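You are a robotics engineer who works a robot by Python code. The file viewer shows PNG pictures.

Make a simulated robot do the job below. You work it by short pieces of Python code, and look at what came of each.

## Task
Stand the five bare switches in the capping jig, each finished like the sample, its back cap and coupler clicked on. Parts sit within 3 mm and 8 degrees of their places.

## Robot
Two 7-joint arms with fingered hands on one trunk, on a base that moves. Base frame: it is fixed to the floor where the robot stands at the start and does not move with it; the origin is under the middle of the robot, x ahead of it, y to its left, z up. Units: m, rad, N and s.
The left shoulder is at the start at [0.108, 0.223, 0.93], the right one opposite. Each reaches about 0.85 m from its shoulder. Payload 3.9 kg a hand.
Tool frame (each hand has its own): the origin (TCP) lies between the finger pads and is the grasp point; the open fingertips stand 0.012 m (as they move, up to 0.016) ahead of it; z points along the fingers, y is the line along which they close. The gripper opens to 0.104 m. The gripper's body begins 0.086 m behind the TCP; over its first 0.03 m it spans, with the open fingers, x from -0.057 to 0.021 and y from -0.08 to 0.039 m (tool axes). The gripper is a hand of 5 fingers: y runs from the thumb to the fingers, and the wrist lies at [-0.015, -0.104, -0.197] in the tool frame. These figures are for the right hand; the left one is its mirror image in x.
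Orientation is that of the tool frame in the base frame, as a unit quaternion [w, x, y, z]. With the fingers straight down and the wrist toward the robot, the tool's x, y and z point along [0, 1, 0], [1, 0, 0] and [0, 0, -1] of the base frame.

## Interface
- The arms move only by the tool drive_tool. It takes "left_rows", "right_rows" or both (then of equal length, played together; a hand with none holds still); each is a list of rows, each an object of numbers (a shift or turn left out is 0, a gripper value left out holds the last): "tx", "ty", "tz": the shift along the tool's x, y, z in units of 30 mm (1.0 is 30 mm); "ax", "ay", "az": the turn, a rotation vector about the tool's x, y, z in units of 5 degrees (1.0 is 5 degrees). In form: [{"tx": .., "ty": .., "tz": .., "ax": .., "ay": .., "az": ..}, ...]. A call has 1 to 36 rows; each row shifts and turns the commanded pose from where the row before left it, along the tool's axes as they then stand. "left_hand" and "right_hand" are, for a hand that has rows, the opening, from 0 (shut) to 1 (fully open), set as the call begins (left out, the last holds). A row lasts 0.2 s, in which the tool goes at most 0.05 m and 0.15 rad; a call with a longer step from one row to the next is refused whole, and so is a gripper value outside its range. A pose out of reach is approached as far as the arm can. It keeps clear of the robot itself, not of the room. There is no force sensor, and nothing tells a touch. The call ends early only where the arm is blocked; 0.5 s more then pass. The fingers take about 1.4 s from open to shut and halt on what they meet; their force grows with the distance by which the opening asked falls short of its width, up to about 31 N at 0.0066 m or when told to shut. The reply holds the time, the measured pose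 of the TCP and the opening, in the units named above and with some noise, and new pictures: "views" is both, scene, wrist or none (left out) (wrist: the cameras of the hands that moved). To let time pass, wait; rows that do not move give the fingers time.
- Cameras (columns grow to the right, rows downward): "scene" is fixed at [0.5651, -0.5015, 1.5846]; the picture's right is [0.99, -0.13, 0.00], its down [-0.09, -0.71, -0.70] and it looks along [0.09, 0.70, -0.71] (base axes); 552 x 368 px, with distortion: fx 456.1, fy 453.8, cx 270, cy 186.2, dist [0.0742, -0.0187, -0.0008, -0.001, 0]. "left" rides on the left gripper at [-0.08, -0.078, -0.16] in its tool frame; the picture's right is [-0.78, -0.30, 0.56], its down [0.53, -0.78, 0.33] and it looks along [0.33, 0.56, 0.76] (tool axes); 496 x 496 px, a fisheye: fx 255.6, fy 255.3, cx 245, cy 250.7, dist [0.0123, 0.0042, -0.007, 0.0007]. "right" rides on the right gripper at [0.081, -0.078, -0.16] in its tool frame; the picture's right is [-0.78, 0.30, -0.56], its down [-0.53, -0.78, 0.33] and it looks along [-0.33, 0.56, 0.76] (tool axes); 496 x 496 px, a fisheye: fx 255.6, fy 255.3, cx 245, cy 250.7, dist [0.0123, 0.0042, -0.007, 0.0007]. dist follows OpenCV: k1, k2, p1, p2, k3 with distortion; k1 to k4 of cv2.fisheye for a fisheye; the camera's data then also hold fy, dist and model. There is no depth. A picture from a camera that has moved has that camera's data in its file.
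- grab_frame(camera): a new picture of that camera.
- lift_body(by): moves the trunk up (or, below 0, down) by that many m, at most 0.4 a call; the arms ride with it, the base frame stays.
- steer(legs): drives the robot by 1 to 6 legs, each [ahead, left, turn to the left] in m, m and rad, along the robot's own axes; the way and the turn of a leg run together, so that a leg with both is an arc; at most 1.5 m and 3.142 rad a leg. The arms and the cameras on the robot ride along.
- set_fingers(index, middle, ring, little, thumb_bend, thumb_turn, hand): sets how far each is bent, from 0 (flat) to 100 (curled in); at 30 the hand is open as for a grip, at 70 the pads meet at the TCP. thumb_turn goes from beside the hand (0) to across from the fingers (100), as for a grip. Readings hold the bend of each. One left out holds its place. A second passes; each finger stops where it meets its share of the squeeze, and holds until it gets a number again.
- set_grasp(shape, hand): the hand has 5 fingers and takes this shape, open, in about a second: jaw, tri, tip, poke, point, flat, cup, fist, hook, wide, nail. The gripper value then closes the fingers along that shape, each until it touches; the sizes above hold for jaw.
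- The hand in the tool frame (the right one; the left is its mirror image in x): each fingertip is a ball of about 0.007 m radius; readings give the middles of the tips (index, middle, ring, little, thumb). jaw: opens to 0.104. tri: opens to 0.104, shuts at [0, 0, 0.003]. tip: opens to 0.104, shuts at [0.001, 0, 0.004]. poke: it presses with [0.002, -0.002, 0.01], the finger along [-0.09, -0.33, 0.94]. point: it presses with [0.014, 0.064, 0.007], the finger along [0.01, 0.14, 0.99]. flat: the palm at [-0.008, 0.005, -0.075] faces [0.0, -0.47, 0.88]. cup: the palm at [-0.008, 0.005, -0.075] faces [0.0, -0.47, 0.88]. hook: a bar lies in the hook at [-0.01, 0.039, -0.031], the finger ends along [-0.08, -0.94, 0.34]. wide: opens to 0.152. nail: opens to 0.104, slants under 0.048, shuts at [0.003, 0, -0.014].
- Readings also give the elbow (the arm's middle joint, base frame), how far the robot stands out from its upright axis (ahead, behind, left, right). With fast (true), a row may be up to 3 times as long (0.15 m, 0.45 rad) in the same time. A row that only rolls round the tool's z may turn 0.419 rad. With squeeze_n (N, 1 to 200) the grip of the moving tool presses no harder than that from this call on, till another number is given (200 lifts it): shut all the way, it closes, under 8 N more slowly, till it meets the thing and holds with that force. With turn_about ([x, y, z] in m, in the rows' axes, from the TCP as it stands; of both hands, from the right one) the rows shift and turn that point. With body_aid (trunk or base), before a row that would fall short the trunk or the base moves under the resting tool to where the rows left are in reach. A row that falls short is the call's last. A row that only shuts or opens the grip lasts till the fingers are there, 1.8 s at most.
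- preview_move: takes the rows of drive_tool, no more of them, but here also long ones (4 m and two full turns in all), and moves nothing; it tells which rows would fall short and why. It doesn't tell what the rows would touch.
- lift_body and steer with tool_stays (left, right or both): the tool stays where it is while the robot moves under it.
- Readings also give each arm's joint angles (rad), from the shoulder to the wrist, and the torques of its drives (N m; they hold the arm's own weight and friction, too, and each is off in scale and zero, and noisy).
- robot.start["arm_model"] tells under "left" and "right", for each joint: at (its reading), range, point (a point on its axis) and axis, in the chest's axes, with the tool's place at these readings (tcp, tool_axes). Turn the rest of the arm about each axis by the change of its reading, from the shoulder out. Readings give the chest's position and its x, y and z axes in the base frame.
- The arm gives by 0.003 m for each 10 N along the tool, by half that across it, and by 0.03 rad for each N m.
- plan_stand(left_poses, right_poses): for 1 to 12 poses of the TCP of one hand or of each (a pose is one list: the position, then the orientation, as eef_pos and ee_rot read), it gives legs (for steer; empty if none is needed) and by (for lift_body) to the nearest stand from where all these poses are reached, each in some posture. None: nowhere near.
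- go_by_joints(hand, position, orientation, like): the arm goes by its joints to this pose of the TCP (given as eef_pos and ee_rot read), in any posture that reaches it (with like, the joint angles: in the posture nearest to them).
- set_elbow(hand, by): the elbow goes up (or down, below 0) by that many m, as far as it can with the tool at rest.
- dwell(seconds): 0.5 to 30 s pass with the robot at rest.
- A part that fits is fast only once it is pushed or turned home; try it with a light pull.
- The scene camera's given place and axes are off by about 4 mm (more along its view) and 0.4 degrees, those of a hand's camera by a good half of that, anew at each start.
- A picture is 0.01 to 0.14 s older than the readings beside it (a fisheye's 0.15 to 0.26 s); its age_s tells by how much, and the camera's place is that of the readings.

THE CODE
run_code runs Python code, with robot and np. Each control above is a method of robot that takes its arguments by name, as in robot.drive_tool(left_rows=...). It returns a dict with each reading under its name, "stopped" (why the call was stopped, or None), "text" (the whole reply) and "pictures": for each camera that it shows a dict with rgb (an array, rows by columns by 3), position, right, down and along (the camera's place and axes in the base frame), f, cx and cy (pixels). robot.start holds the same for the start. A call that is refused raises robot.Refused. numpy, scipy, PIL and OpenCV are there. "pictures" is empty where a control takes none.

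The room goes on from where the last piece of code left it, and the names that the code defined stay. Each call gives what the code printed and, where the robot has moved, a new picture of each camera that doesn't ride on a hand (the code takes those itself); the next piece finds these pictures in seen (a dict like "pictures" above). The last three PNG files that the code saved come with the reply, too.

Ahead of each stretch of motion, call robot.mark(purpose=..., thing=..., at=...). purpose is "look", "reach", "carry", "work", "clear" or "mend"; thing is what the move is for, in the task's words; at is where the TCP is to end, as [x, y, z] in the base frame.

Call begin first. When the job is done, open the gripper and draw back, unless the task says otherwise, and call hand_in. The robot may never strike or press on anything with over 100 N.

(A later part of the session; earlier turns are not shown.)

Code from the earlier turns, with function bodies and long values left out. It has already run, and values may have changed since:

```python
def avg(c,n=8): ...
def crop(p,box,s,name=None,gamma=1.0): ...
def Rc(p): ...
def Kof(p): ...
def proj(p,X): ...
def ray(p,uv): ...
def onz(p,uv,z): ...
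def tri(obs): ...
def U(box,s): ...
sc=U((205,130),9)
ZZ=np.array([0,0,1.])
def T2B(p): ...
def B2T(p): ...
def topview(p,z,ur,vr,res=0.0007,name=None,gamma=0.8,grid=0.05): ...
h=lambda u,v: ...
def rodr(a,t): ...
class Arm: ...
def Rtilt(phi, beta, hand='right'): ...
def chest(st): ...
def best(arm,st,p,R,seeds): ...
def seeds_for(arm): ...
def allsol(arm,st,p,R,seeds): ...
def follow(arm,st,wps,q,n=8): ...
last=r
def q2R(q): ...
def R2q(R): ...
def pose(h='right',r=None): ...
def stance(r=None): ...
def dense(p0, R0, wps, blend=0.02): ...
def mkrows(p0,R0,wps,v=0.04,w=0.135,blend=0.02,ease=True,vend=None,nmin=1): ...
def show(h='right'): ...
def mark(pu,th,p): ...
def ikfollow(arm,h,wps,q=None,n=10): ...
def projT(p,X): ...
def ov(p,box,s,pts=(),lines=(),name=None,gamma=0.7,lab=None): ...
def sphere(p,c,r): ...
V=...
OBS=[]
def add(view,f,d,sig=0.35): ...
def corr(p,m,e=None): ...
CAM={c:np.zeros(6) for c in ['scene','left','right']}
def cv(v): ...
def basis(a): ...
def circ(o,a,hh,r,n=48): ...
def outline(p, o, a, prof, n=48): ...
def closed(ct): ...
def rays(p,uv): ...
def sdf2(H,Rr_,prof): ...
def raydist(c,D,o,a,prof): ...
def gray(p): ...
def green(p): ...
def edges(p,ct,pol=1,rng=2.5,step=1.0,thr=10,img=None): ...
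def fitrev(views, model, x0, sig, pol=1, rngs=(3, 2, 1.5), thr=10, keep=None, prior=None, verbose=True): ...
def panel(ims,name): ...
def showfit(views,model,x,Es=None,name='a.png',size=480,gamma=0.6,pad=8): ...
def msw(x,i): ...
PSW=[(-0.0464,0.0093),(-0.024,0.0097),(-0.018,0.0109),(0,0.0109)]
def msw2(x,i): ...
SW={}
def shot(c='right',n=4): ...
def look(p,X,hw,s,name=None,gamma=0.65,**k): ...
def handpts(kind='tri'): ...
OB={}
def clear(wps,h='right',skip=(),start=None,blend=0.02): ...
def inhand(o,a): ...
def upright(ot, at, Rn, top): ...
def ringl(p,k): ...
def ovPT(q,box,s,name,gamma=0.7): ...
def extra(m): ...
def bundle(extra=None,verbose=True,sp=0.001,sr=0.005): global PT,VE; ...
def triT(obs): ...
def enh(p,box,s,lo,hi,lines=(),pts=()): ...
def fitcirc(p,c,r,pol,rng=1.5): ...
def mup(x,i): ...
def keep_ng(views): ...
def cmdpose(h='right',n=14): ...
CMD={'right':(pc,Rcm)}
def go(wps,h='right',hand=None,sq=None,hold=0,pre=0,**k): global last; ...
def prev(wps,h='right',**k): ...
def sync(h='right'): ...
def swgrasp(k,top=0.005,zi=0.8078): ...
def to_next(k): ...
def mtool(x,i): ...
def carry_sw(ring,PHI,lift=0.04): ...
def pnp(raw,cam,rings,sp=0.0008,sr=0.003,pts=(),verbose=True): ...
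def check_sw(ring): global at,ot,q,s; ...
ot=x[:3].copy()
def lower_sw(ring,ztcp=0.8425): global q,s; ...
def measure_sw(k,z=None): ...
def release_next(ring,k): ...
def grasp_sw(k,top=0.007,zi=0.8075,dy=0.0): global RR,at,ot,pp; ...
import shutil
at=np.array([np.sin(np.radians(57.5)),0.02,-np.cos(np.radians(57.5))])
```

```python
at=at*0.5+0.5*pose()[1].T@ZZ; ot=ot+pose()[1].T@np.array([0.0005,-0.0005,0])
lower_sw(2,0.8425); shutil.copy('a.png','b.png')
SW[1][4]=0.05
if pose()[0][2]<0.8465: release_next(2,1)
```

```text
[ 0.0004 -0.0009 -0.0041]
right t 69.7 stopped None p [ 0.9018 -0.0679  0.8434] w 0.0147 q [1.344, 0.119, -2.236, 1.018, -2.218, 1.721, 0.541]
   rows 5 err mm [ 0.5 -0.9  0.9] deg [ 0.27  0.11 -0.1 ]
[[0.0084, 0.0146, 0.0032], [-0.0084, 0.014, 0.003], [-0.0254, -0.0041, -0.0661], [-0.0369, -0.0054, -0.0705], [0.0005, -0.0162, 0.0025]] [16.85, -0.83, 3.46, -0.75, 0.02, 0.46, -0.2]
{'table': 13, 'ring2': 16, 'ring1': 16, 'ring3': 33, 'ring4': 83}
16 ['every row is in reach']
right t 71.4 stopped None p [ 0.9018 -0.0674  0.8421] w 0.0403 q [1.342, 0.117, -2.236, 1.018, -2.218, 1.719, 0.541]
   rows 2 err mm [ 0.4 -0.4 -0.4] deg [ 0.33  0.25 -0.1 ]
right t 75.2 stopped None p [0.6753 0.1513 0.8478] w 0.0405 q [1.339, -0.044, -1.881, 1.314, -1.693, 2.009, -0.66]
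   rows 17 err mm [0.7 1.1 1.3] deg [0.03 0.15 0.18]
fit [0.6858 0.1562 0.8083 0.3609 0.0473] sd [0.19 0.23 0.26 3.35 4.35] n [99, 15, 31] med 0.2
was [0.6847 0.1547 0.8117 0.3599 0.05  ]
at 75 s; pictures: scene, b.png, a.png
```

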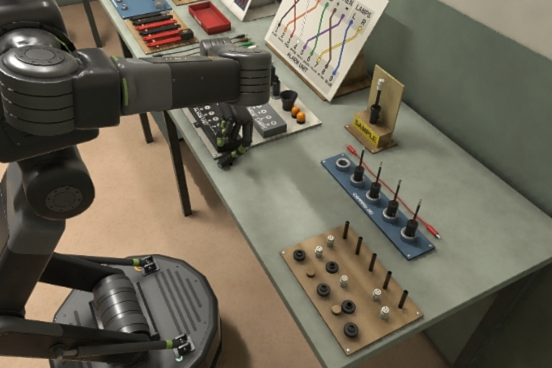

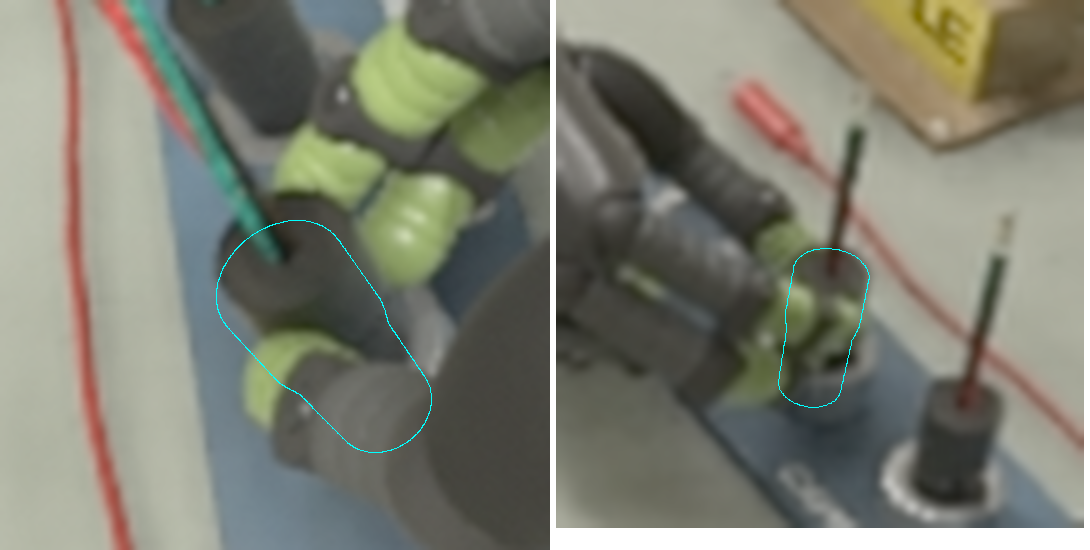

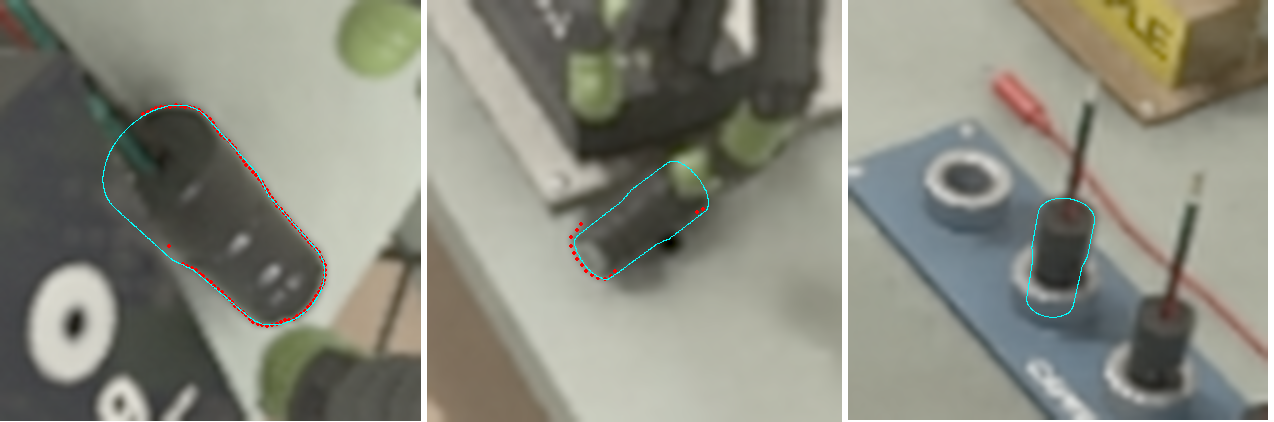

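```python
s0=cv('S'); q=shot(n=4)
for n_,b,t in [('front',(125,201),(116,151)),('back',(336,131),(331,75))]:
    B=B2T(onz(s0,sc(*b),0.8055)); zs=np.arange(0.81,0.84,0.0005); z=zs[np.argmin([np.linalg.norm(projT(s0,[B[0],B[1],z])[0]-sc(*t)) for z in zs])]; print(n_,B,z)
print('plate',B2T(onz(s0,sc(86,260),0.8055)))
pp,RR=pose(); print(last['right_fingertips'])
crop(q,(100,200,340,440),4.5,'a.png',0.55)
```

```text
front [0.6602 0.19   0.8055] 0.8244999999999985
back [0.7273 0.1901 0.8055] 0.8264999999999982
plate [0.6404 0.1717 0.8055]
[[0.0088, 0.0285, 0.0032], [-0.0089, 0.0281, 0.0035], [-0.025, -0.0068, -0.0548], [-0.0365, -0.0079, -0.0623], [0.0001, -0.0283, 0.0025]]
at 75 s; pictures: a.png
```

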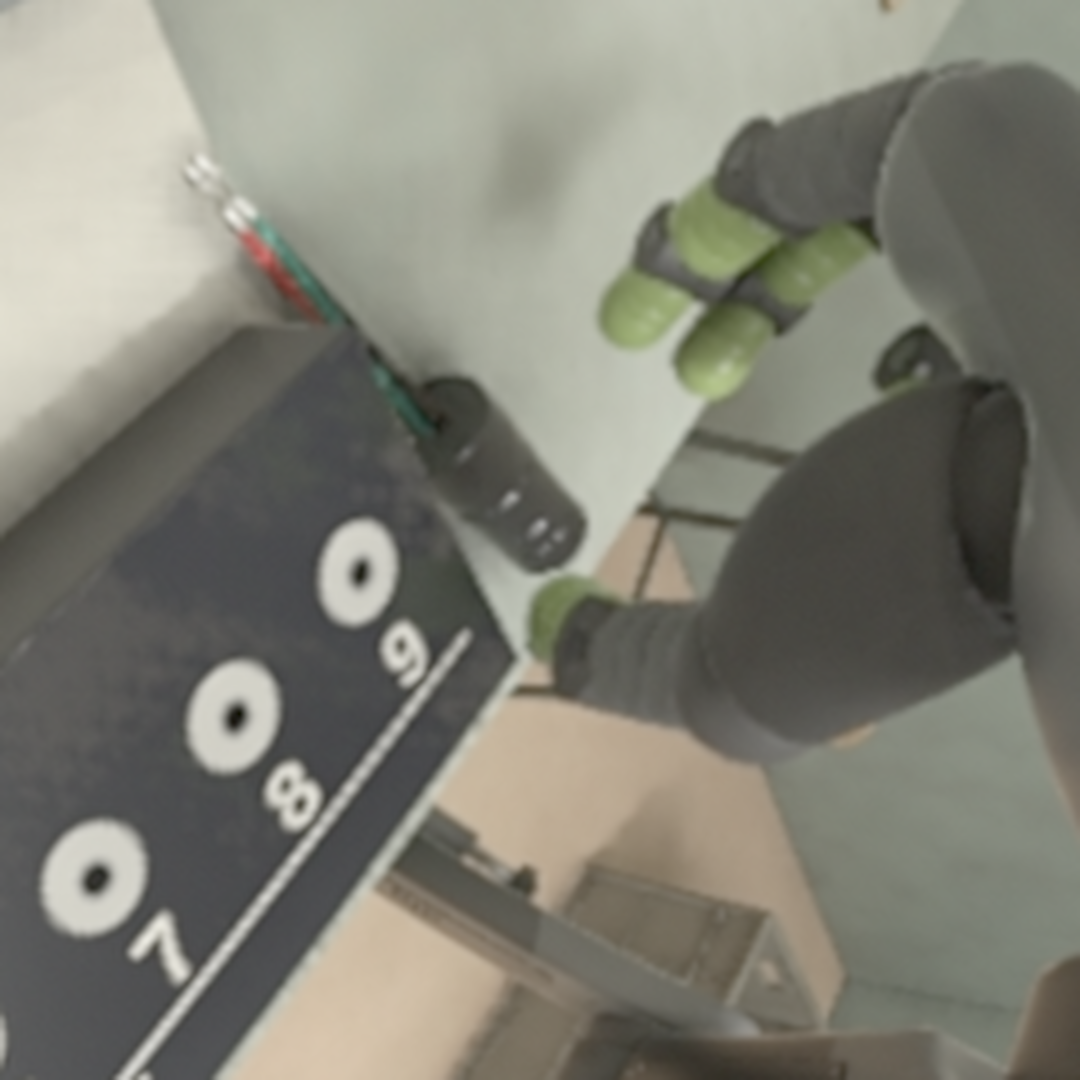

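```python
SW[1][:2]=[0.685,0.1555]
pg,Rg=swgrasp(1,0.0075,0.8092); pg=pg+Rg[:,1]*0.0015; pp,RR=pose(); e=pp-CMD['right'][0]
mark('reach','bare switch',pg)
go([(pg-e*[0.7,0.7,0.5],Rg)],v=0.009,vend=0.005,hand=0.32)
pp,RR=pose(); print('off',(pp-pg)*1000,last['right_fingertips'])
q=shot(n=3); s=shot('scene',4); o,a,_=msw2(SW[1],0)
panel([look(q,pg,60,5,lines=[closed(outline(q,o,a,PSW))]),look(s,pg,30,10,lines=[closed(outline(s,o,a,PSW))])],'a.png')
```

```text
right t 76.9 stopped None p [0.6771 0.1441 0.8248] w 0.0318 q [1.272, -0.028, -1.859, 1.285, -1.772, 2.0, -0.681]
   rows 6 err mm [ 4.5 -3.8  7.6] deg [ 0.75 -0.01 -0.34]
off [ 3.991  -4.5341  6.9488] [[0.0104, 0.0237, 0.0036], [-0.0085, 0.0244, 0.0041], [-0.025, -0.0068, -0.0548], [-0.037, -0.0079, -0.0618], [-0.0037, -0.0193, 0.0015]]
at 77 s; pictures: scene, a.png
```

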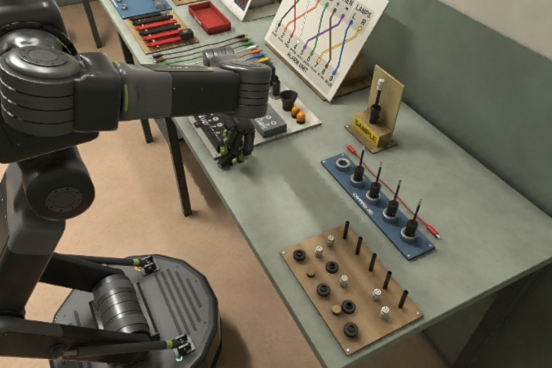

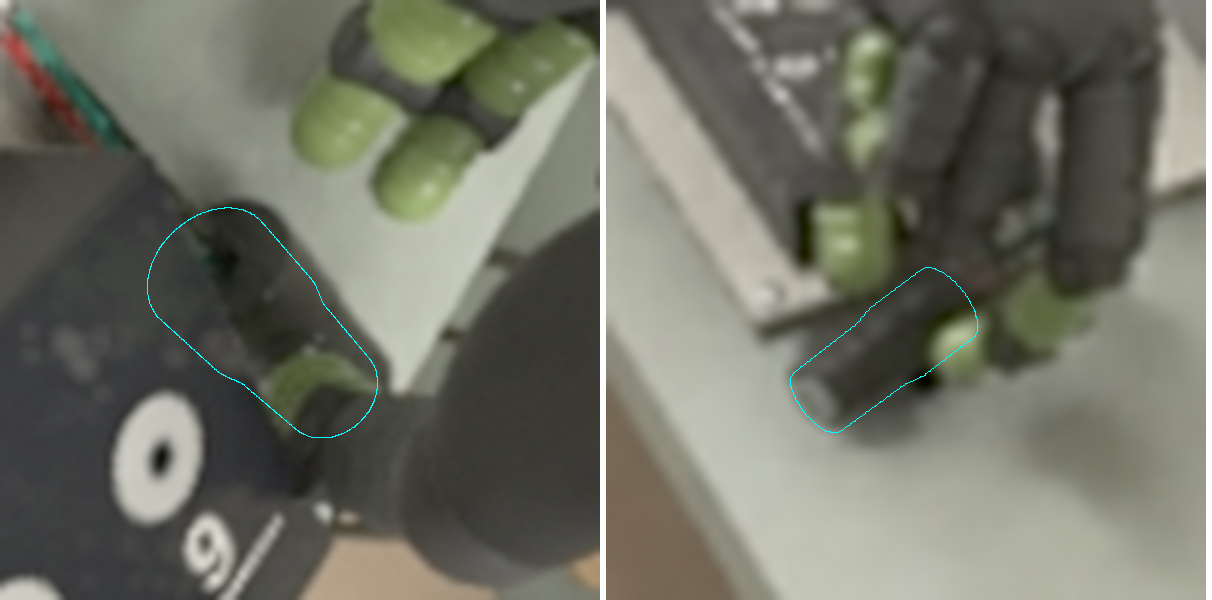

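```python
print(last['right_joint torques'])
pp,RR=pose(); pc,Rc_=CMD['right']
mark('mend','bare switch',pp)
go([(pp+RR[:,1]*0.003+[0,0,0.0],Rc_)],nmin=2)
print(last['right_fingertips'],last['right_joint torques'])
q=shot(n=6); s=shot('scene',8); pp,RR=pose(); tips=[pp+RR@np.array(t) for t in last['right_fingertips']]; print(tips[4],tips[0])
edge=[[0.66,0.19,0.825],[0.69,0.19,0.825],[0.727,0.19,0.825]]
c=projT(q,pg)[0].astype(int); print(c)
panel([ov(q,(c[0]-70,c[1]-60,c[0]+70,c[1]+70),5,gamma=0.45,lines=[closed(outline(q,o,a,PSW)),projT(q,edge),sphere(q,tips[4],0.007)]),look(s,pg,30,11,gamma=0.5,lines=[closed(outline(s,o,a,PSW)),projT(s,edge),sphere(s,tips[4],0.007)])],'a.png')
```

```text
[9.43, -5.09, 4.57, 2.42, 0.78, -2.05, 0.1]
right t 77.8 stopped None p [0.6767 0.138  0.8288] w 0.0349 q [1.281, -0.014, -1.862, 1.302, -1.772, 2.002, -0.691]
   rows 2 err mm [-1.5 -3.3  4. ] deg [0.47 0.29 0.48]
[[0.0104, 0.0237, 0.0036], [-0.0085, 0.0244, 0.0041], [-0.025, -0.0068, -0.0548], [-0.037, -0.0079, -0.0618], [-0.0001, -0.0283, 0.0022]] [16.22, -3.98, 6.21, 0.51, -0.57, -1.24, 0.35]
[0.6654 0.164  0.8272] [0.6922 0.1187 0.8205]
[229 313]
at 78 s; pictures: scene, a.png
```

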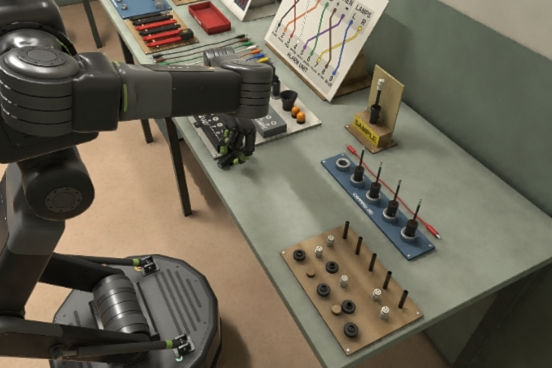

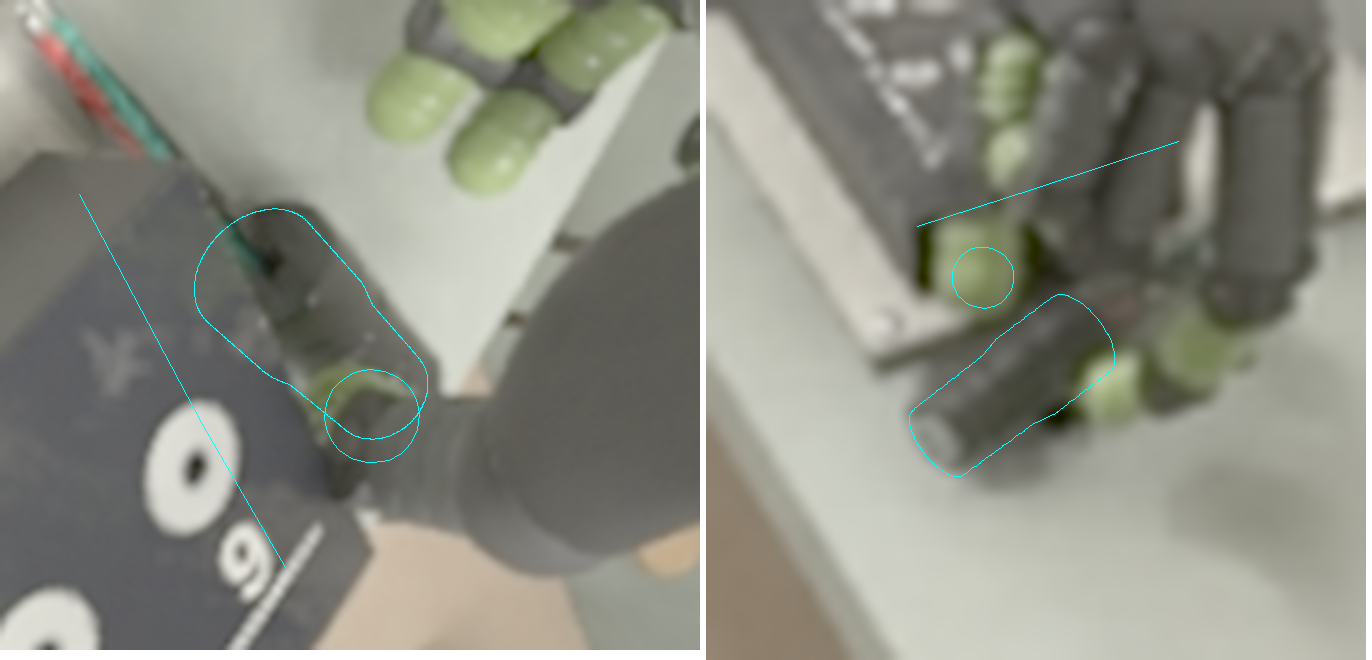

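```python
uq=U((159,253),5)
print(triT([(q,uq(372,550)),(s0,sc(116,151))]),triT([(q,uq(192,170)),(s0,sc(331,75))]))
crop(cv('R1'),(95,300,135,355),16,'b.png',0.6); crop(cv('L0'),(255,265,325,325),12,'c.png',0.6)
ov(q,(130,225,300,385),6,gamma=0.4,name='a.png')
```

```text
(array([0.6559, 0.1809, 0.833 ]), [array([-0.05, -0.18]), array([-0.05, -0.02])]) (array([0.7238, 0.1813, 0.8342]), [array([0.2 , 1.29]), array([0.29, 0.04])])
at 78 s; pictures: b.png, c.png, a.png
```

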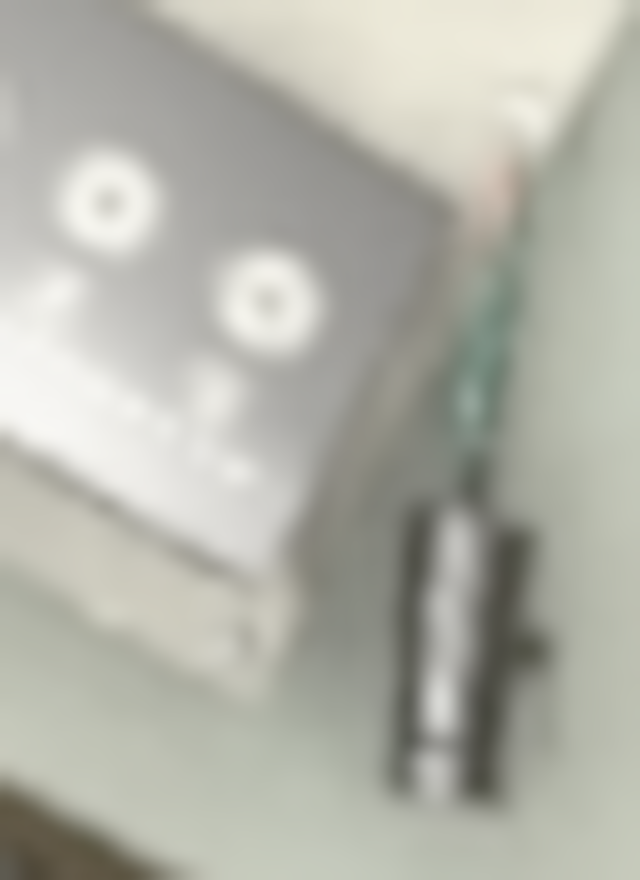

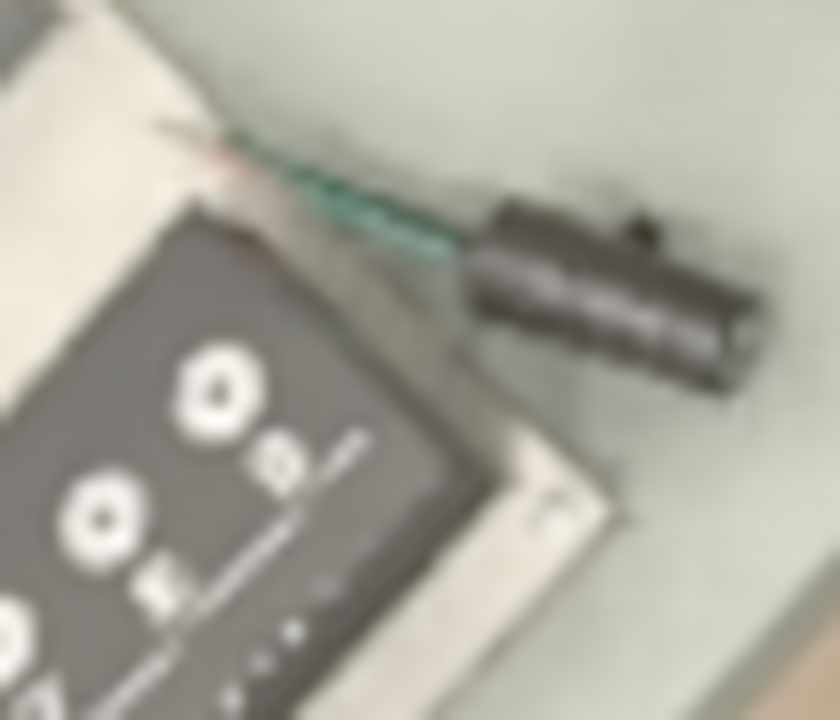

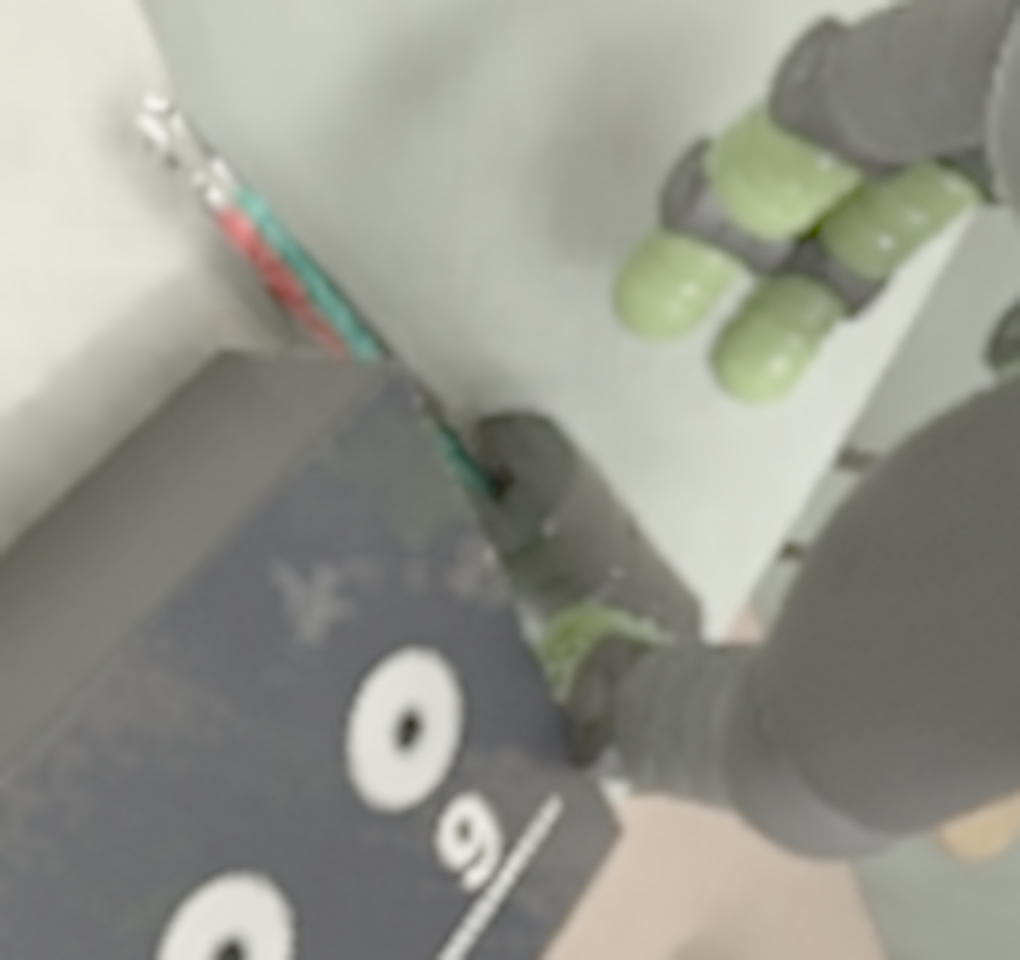

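```python
pp,RR=pose(); pc,Rc_=CMD['right']
a1=pp+RR[:,1]*0.005; a1[2]=0.8265; a2=pp+RR[:,1]*0.029; a2[2]=0.825
mark('mend','bare switch',a2)
go([(a1,Rc_),(a2,Rc_)],v=0.006,blend=0.002)
print(last['right_fingertips'],last['right_joint torques'])
q=shot(n=6); s=shot('scene',8); pp,RR=pose(); tips=[pp+RR@np.array(t) for t in last['right_fingertips']]; print(tips[4],tips[0])
x0=SW[1].copy(); x0[:3]+=RR[:,1]*0.02
x,Es=fitrev([q,s],msw2,np.r_[x0[:2],0.8095,0.3,0.04],[.004,.006,.001,.2,.01],thr=15,rngs=(6,4,2,1.5),keep=keep_ng([q,s]))
showfit([q,s],msw2,x,Es,'a.png',size=600,pad=30,gamma=0.5)
```

```text
right t 79.5 stopped None p [0.6879 0.1108 0.8254] w 0.0324 q [1.368, 0.026, -1.991, 1.34, -1.679, 1.897, -0.702]
   rows 7 err mm [ 0.7 -0.1  0.4] deg [0.03 0.15 0.11]
[[0.0104, 0.0237, 0.0036], [-0.0085, 0.0244, 0.0041], [-0.025, -0.0068, -0.0548], [-0.037, -0.0079, -0.0618], [0.0004, -0.0252, 0.0036]] [17.2, -0.8, 5.31, 0.89, 0.04, 0.87, 0.04]
[0.6777 0.1339 0.8221] [0.7033 0.0913 0.8173]
fit [ 0.6934  0.1208  0.8095 -0.0051  0.0052] sd [0.19 0.26 0.27 6.89 9.81] n [87, 28] med 0.26
at 80 s; pictures: scene, a.png
```

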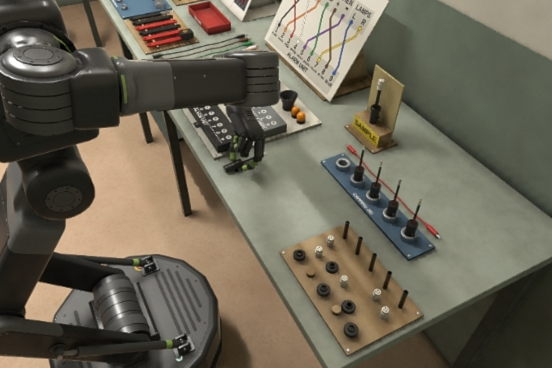

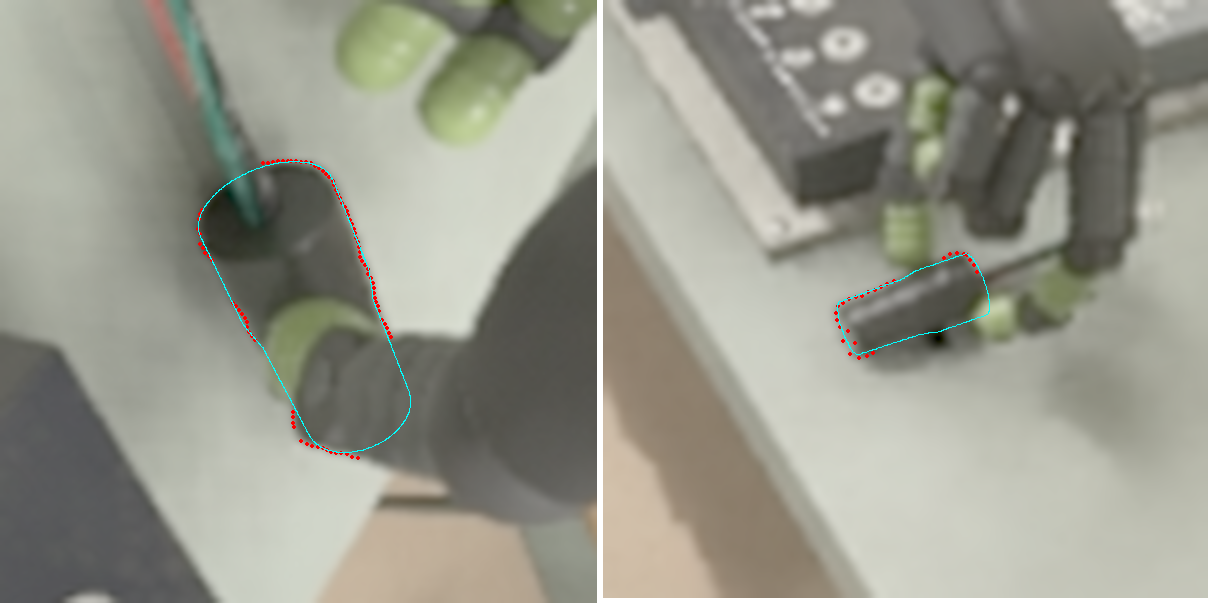

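```python
SW[1]=np.array([0.6925,0.1208,0.8098,-0.01,0.04])
pg,Rg=swgrasp(1,0.0075,0.8090); pg=pg+Rg[:,1]*0.001
mark('reach','bare switch',pg)
go([(np.r_[pg[:2],0.826],Rg),(pg-[0,0,0.0006],Rg)],v=0.007,w=0.1,blend=0.003)
pp,RR=pose(); print('off',(pp-pg)*1000,last['right_fingertips'])
assert np.linalg.norm(pp-pg)<0.0035
go([],hand=0.0,sq=18,hold=3); print(last['right_fingertips'])
o,a,_=msw2(SW[1],0); ot,at=inhand(o,a); print(ot,at)
q=shot(n=4); s=shot('scene',4); pp,RR=pose()
x,Es=fitrev([q,s],mtool,[*ot,np.radians(59),0.0],[.002,.0015,.001,.04,.04],thr=10,rngs=(3,2,1.5),keep=keep_ng([q,s]))
print(np.degrees(x[3])); showfit([q,s],mtool,x,Es,'a.png',size=500,pad=20)
```

```text
right t 81.0 stopped None p [0.6776 0.1206 0.8188] w 0.0324 q [1.356, 0.026, -1.983, 1.211, -1.457, 1.871, -0.48]
   rows 6 err mm [-1.3  1.4  1.7] deg [-0.25  0.12  0.01]
off [-1.3373  1.4021  1.1488] [[0.0104, 0.0237, 0.0036], [-0.0085, 0.0244, 0.0041], [-0.025, -0.0068, -0.0548], [-0.037, -0.0079, -0.0618], [0.0004, -0.0252, 0.0036]]
right t 82.9 stopped None p [0.6787 0.1199 0.8181] w 0.0148 q [1.354, 0.026, -1.984, 1.208, -1.461, 1.869, -0.483]
   rows 3 err mm [-0.2  0.7  1. ] deg [-0.22  0.11  0.12]
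[[0.0082, 0.0163, 0.0036], [-0.0092, 0.0137, 0.0043], [-0.025, -0.0064, -0.0629], [-0.036, -0.0075, -0.0677], [0.0002, -0.0158, 0.0027]]
[ 0.0161 -0.001   0.0008] [ 0.8625  0.0022 -0.506 ]
fit [ 0.0178 -0.0002  0.0004  1.0502 -0.0032] sd [ 0.19  0.27  0.44  9.   10.18] n [41, 28] med 0.26
60.17357312031208
at 83 s; pictures: scene, a.png
```

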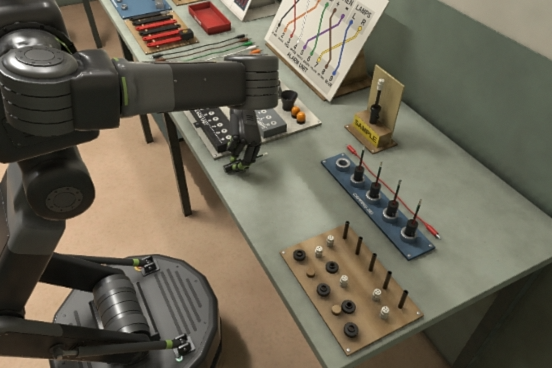

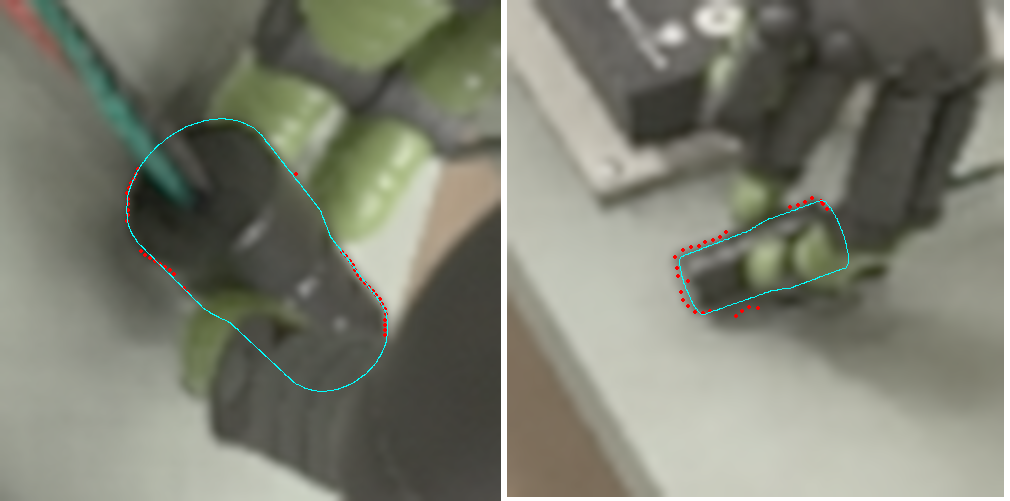

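```python
ot=np.array([0.0168,-0.001,0.0008]); at=np.array([np.sin(np.radians(57.5)),0.005,-np.cos(np.radians(57.5))])
OB['lamps']=(0.905,0.235,0.035,0.85); OB['grey']=(0.815,0.215,0.05,0.835)
carry_sw(1,-28,0.055); check_sw(1)
ovPT(q,(120,200,420,496),3.5,'b.png')
```

```text
{'table': 7, 'ring1': 14, 'ring2': 30, 'grey': 35, 'sample': 60}
15 ['every row is in reach']
right t 87.0 stopped None p [ 0.9031 -0.0033  0.864 ] w 0.0126 q [1.386, 0.023, -2.22, 1.047, -2.196, 1.77, 0.541]
   rows 18 err mm [ 2.  -0.1  0.3] deg [-0.09 -0.07  0.  ]
[[0.0083, 0.0152, 0.0043], [-0.0095, 0.0127, 0.0041], [-0.0247, -0.0033, -0.0657], [-0.0369, -0.0043, -0.0717], [0.0001, -0.0158, 0.0028]]
pnp [0. 0. 0. 0. 0. 0.] [] med None
fit [ 0.9113 -0.0083  0.8782  0.0436 -0.0382] sd [0.14 0.25 0.28 3.26 5.69] n [55, 21] med 0.16
foot-ring mm [-0.8251  0.3071 10.8194]
[0.0171 0.0006 0.0005] [ 0.8737  0.0185 -0.4862]
at 87 s; pictures: scene, a.png, b.png
```

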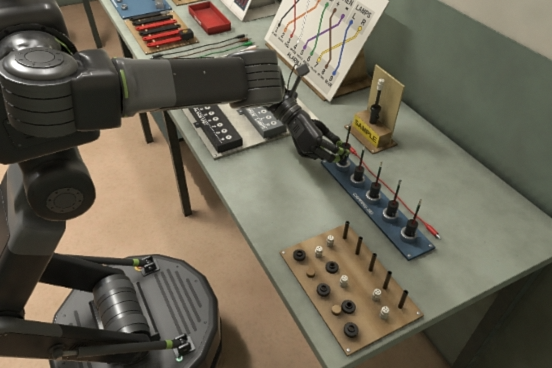

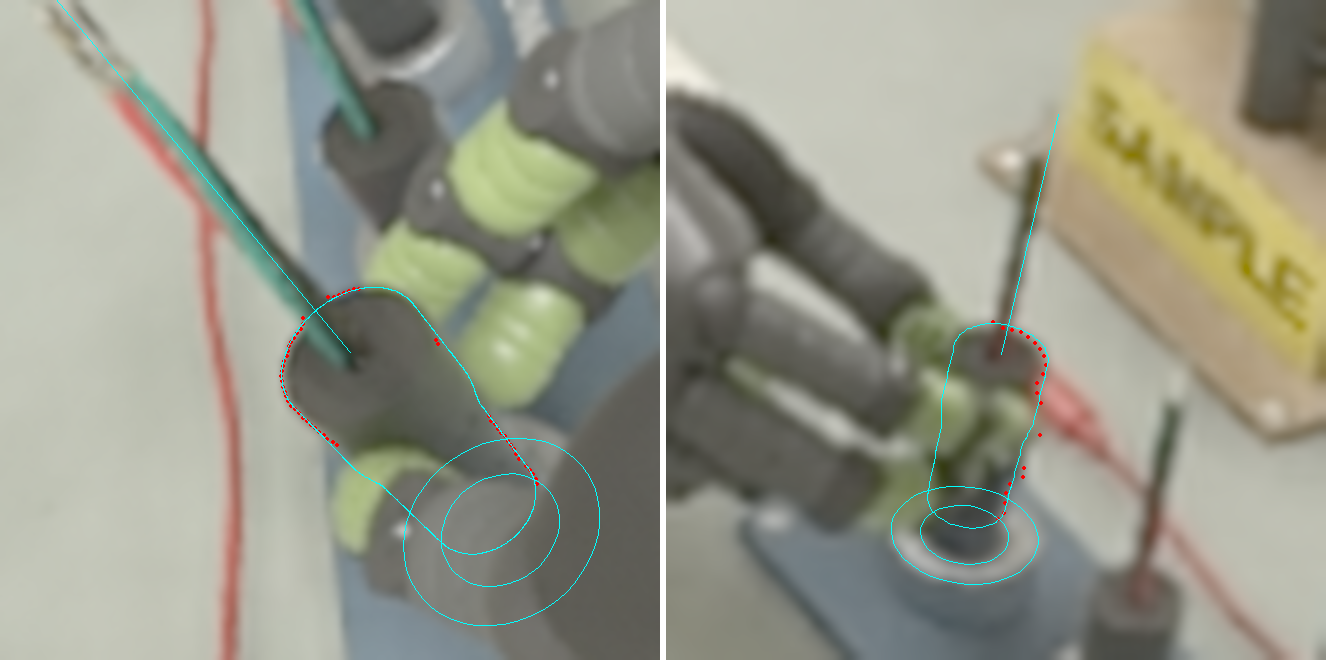

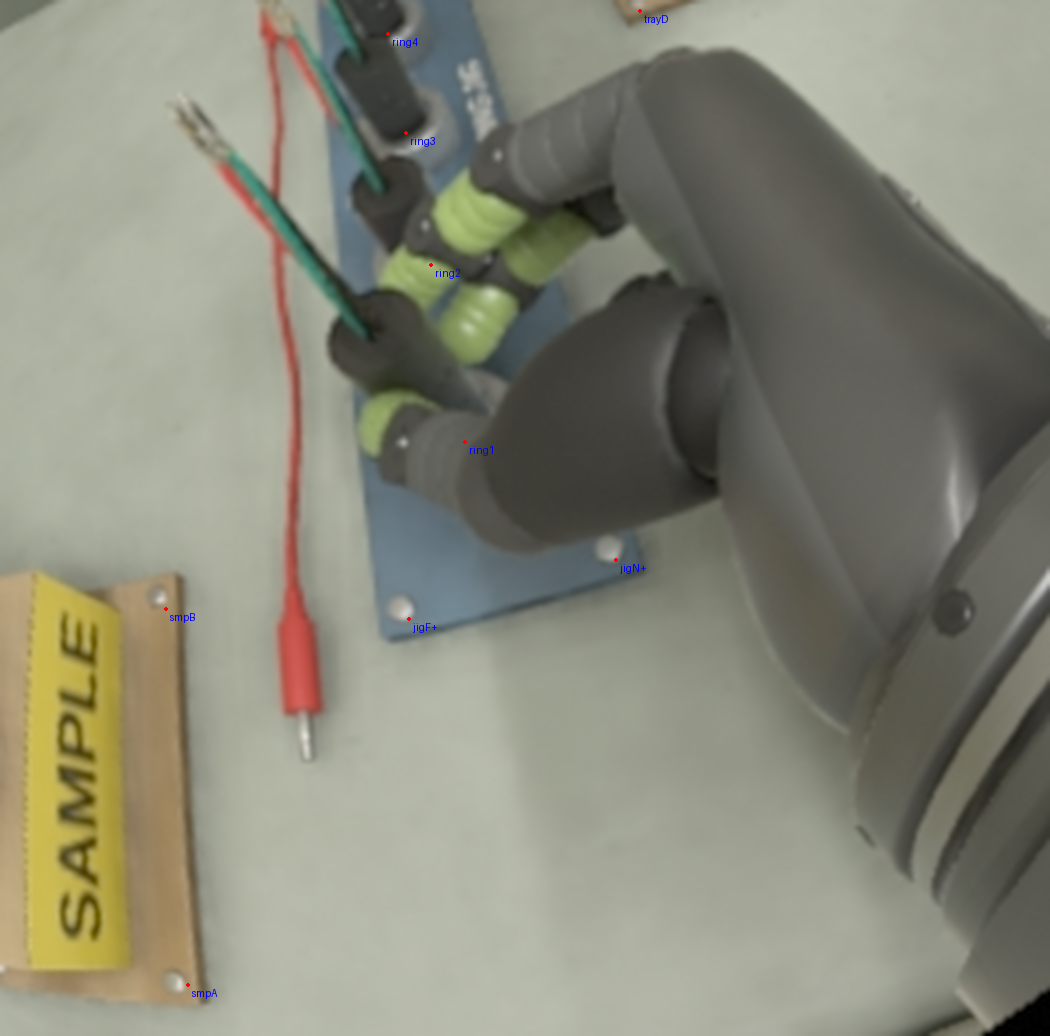

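```python
raw=avg('right',8); V['R6']=('right',raw); V.pop('R5',None); V.pop('L1',None)
add('R6',U((120,200),3.5),{'jigF+':(401,608),'jigN+':(609,548),'smpB':(159,597),'smpA':(175,982)},0.25)
q=corr(raw,CAM['right']); ovPT(q,(200,30,420,220),5,'b.png')
pts=[(PT[k],uv) for k,v,uv,sg in OBS if v=='R6']
q=pnp(raw,'right',[],0.001,0.005,pts); pp,RR=pose()
x,Es=fitrev([q,s],mup,[*(pp+RR@ot),0.02,-0.02],[.0015,.0015,.0015,.05,.05],thr=9,rngs=(2.5,1.5,1.2),keep=keep_ng([q,s]))
a=np.array([x[3],x[4],1]); print('foot-ring mm',(x[:3]-0.0464*a-PT['ring1'])*1000); print(inhand(x[:3],a))
panel([look(v_,x[:3]+[0,0,0.005],hw,330/hw,gamma=0.5,pts=E,lines=[closed(outline(v_,*mup(x,0))),projT(v_,[x[:3],x[:3]+a*0.07])]+ringl(v_,1)) for v_,E,hw in ((q,Es[0],60),(s,Es[1],32))],'a.png')
```

```text
pnp [ 1.   3.9  0.7  0.4  2.1 -5. ] [] med 0.89
fit [ 0.912  -0.0069  0.8763  0.0497 -0.0285] sd [ 0.24  0.39  0.49  7.36 14.07] n [28, 21] med 0.13
foot-ring mm [-0.4326  1.2498  8.9336]
(array([ 0.0155, -0.0009,  0.0014]), array([ 0.8742,  0.007 , -0.4856]))
at 87 s; pictures: b.png, a.png
```

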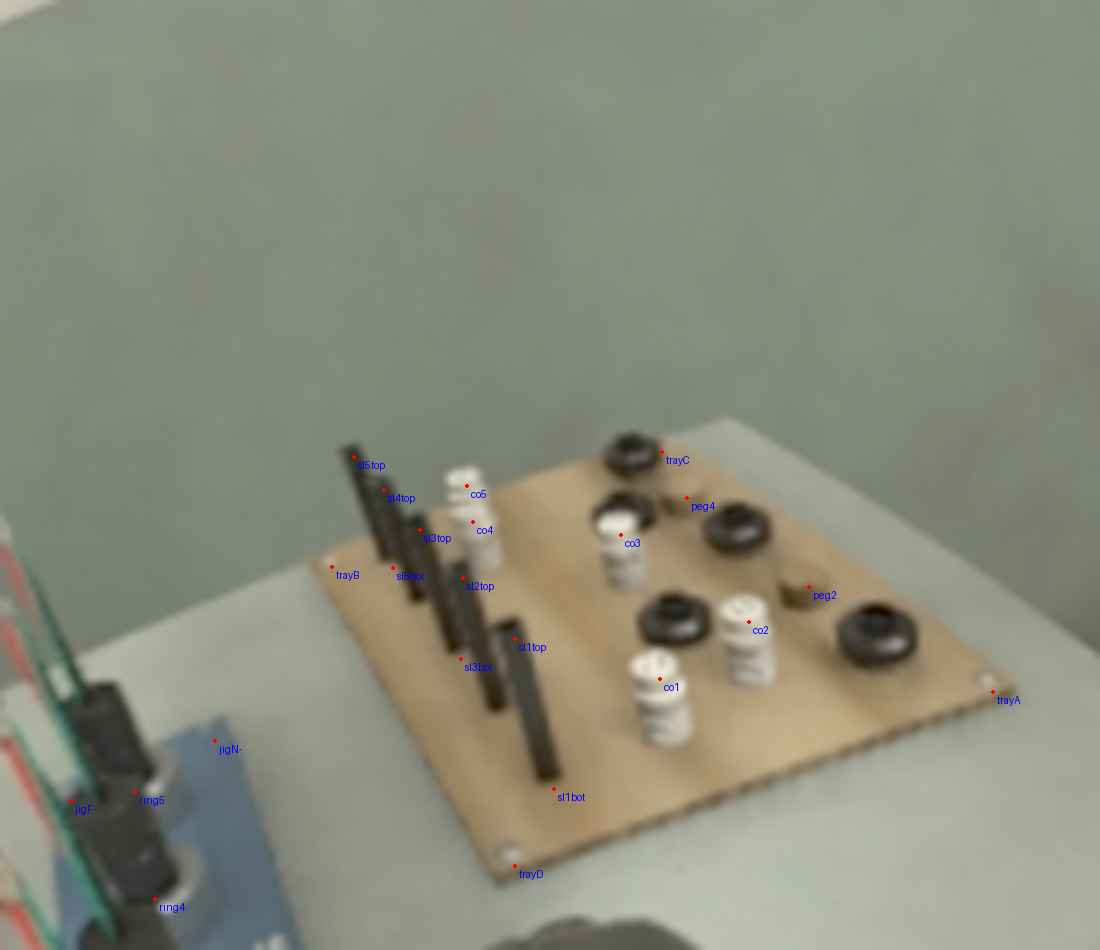

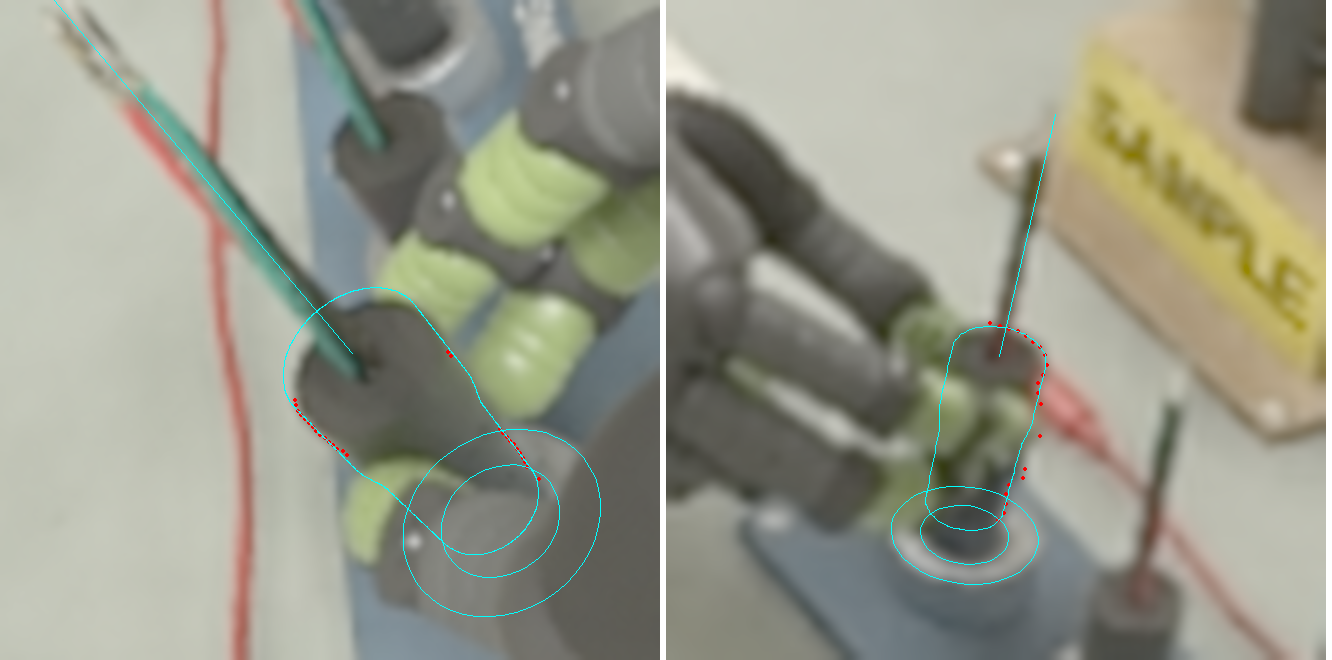

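```python
add('R6',U((200,30),5),{'trayD':(508,853),'trayA':(986,680),'trayB':(328,559),'co1':(653,664),'co2':(743,609),'co3':(616,521),'co5':(463,476),'sl1top':(508,624),'sl5top':(349,449),'sl1bot':(548,776),'jigN-':(209,729),'peg2':(803,577)},0.35)
bundle(extra,True,0.0015,0.005)
q=cv('R6'); s=corr(avg('scene',8),CAM['scene'])
x,Es=fitrev([q,s],mup,[0.910,-0.006,0.876,0.02,-0.02],[.003,.003,.003,.05,.05],thr=9,rngs=(4,2.5,1.5,1.2),keep=keep_ng([q,s]))
a=np.array([x[3],x[4],1]); print('foot-ring mm',(x[:3]-0.0464*a-PT['ring1'])*1000); print(inhand(x[:3],a))
panel([look(v_,x[:3]+[0,0,0.005],hw,330/hw,gamma=0.5,pts=E,lines=[closed(outline(v_,*mup(x,0))),projT(v_,[x[:3],x[:3]+a*0.07])]+ringl(v_,1)) for v_,E,hw in ((q,Es[0],60),(s,Es[1],32))],'a.png')
```

```text
scene [ 0.5 -1.4  3.   1.9  3.6  3. ] +- [2.6 2.5 3.2 2.3 2.6 2.8]
left [ 1.1  1.9 -2.5  1.4 -2.4 -1.7] +- [2.2 2.1 2.  3.9 4.  3.8]
right [-2.1 -5.4 -4.2  1.4  0.8  0.7] +- [0.8 0.8 1.7 2.2 2.3 2.6]
rms 0.47954256765350156 cost 42.73752012021163
S [ 0. -0.  0.  0.  0.  0.]
L0 [ 0.3  0.5 -0.6  1.4 -2.4 -1.7]
R0 [ 0.3  0.7  0.4 -3.2  3.1 -1.6]
R1 [0.4 0.3 0.7 1.1 0.1 1.3]
R2 [-0.  -0.3 -0.5 -1.6 -0.3 -1.2]
R3 [ 0.1 -1.2 -0.2 -0.7  2.6  3.1]
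R4 [-0.3 -1.2 -2.2  3.6 -1.5  0.1]
R6 [ 1.1  2.3  0.4 -0.9  1.5 -1. ]
co1 [ 0.7501 -0.1951  0.8289]
co2 [ 0.7137 -0.2082  0.8289]
co3 [ 0.7195 -0.2903  0.8289]
co4 [ 0.7579 -0.3434  0.8288]
co5 [ 0.7476 -0.3804  0.8288]
jigF+ [0.9376 0.0314 0.8075]
jigF- [ 0.9352 -0.2961  0.8075]
jigN+ [0.8814 0.0316 0.8075]
jigN- [ 0.8789 -0.2949  0.8075]
peg2 [ 0.6753 -0.2402  0.814 ]
peg4 [ 0.6747 -0.3322  0.8144]
ring1 [ 0.9095 -0.0073  0.8223]
ring2 [ 0.909  -0.0697  0.8223]
ring3 [ 0.9085 -0.132   0.8223]
ring4 [ 0.908  -0.1943  0.8223]
ring5 [ 0.9075 -0.2567  0.8223]
sl1bot [ 0.7888 -0.1949  0.8057]
sl1top [ 0.7887 -0.1947  0.8573]
sl2top [ 0.7884 -0.2409  0.8573]
sl3bot [ 0.7882 -0.2877  0.8057]
sl3top [ 0.7881 -0.2872  0.8573]
sl4top [ 0.7878 -0.3334  0.8573]
sl5bot [ 0.7874 -0.3805  0.8057]
sl5top [ 0.7875 -0.3796  0.8573]
smpA [1.0167 0.1263 0.8057]
smpB [1.0161 0.0102 0.805 ]
trayA [ 0.6539 -0.1666  0.8053]
trayB [ 0.8088 -0.4049  0.8053]
trayC [ 0.6523 -0.4041  0.8053]
trayD [ 0.8109 -0.1683  0.8053]
fit [ 0.9106 -0.0069  0.8751  0.0414 -0.0276] sd [0.16 0.26 0.31 3.47 6.13] n [55, 19] med 0.13
foot-ring mm [-0.7731  1.662   6.3559]
(array([ 0.0138, -0.0003,  0.0011]), array([ 0.8704,  0.0101, -0.4923]))
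at 87 s; pictures: a.png
```

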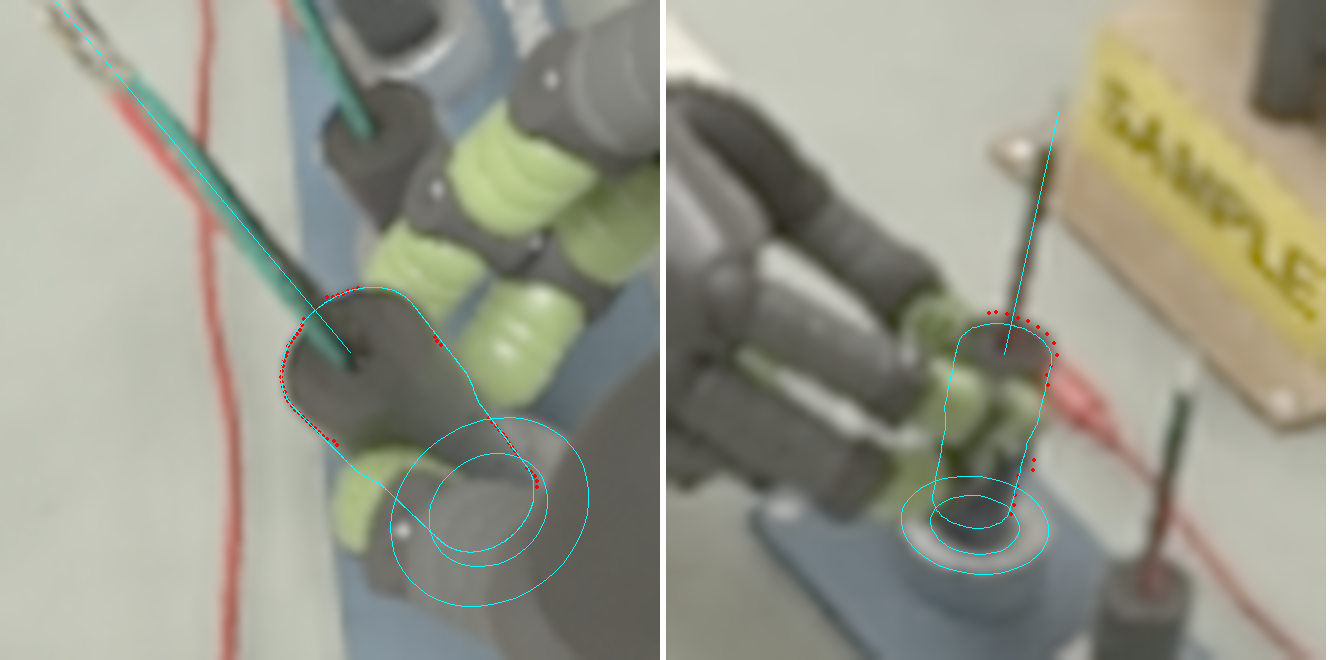

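```python
ot,at=inhand(np.array([0.9108,-0.0073,0.877]),np.array([0.025,-0.018,1.0]))
lower_sw(1,0.8405)
```

```text
[-0.001  -0.0002 -0.005 ]
right t 88.4 stopped None p [ 0.9001 -0.0038  0.8414] w 0.013 q [1.323, -0.012, -2.248, 0.967, -2.225, 1.744, 0.564]
   rows 5 err mm [-0.  -0.3  0.9] deg [-0.04  0.05 -0.06]
[[0.0083, 0.0152, 0.0043], [-0.0095, 0.0127, 0.0041], [-0.0247, -0.0033, -0.0657], [-0.0369, -0.0043, -0.0717], [0.0009, -0.016, 0.0029]] [17.69, -2.04, 3.33, -0.75, -0.35, 0.56, -0.15]
at 88 s; pictures: scene, a.png
```

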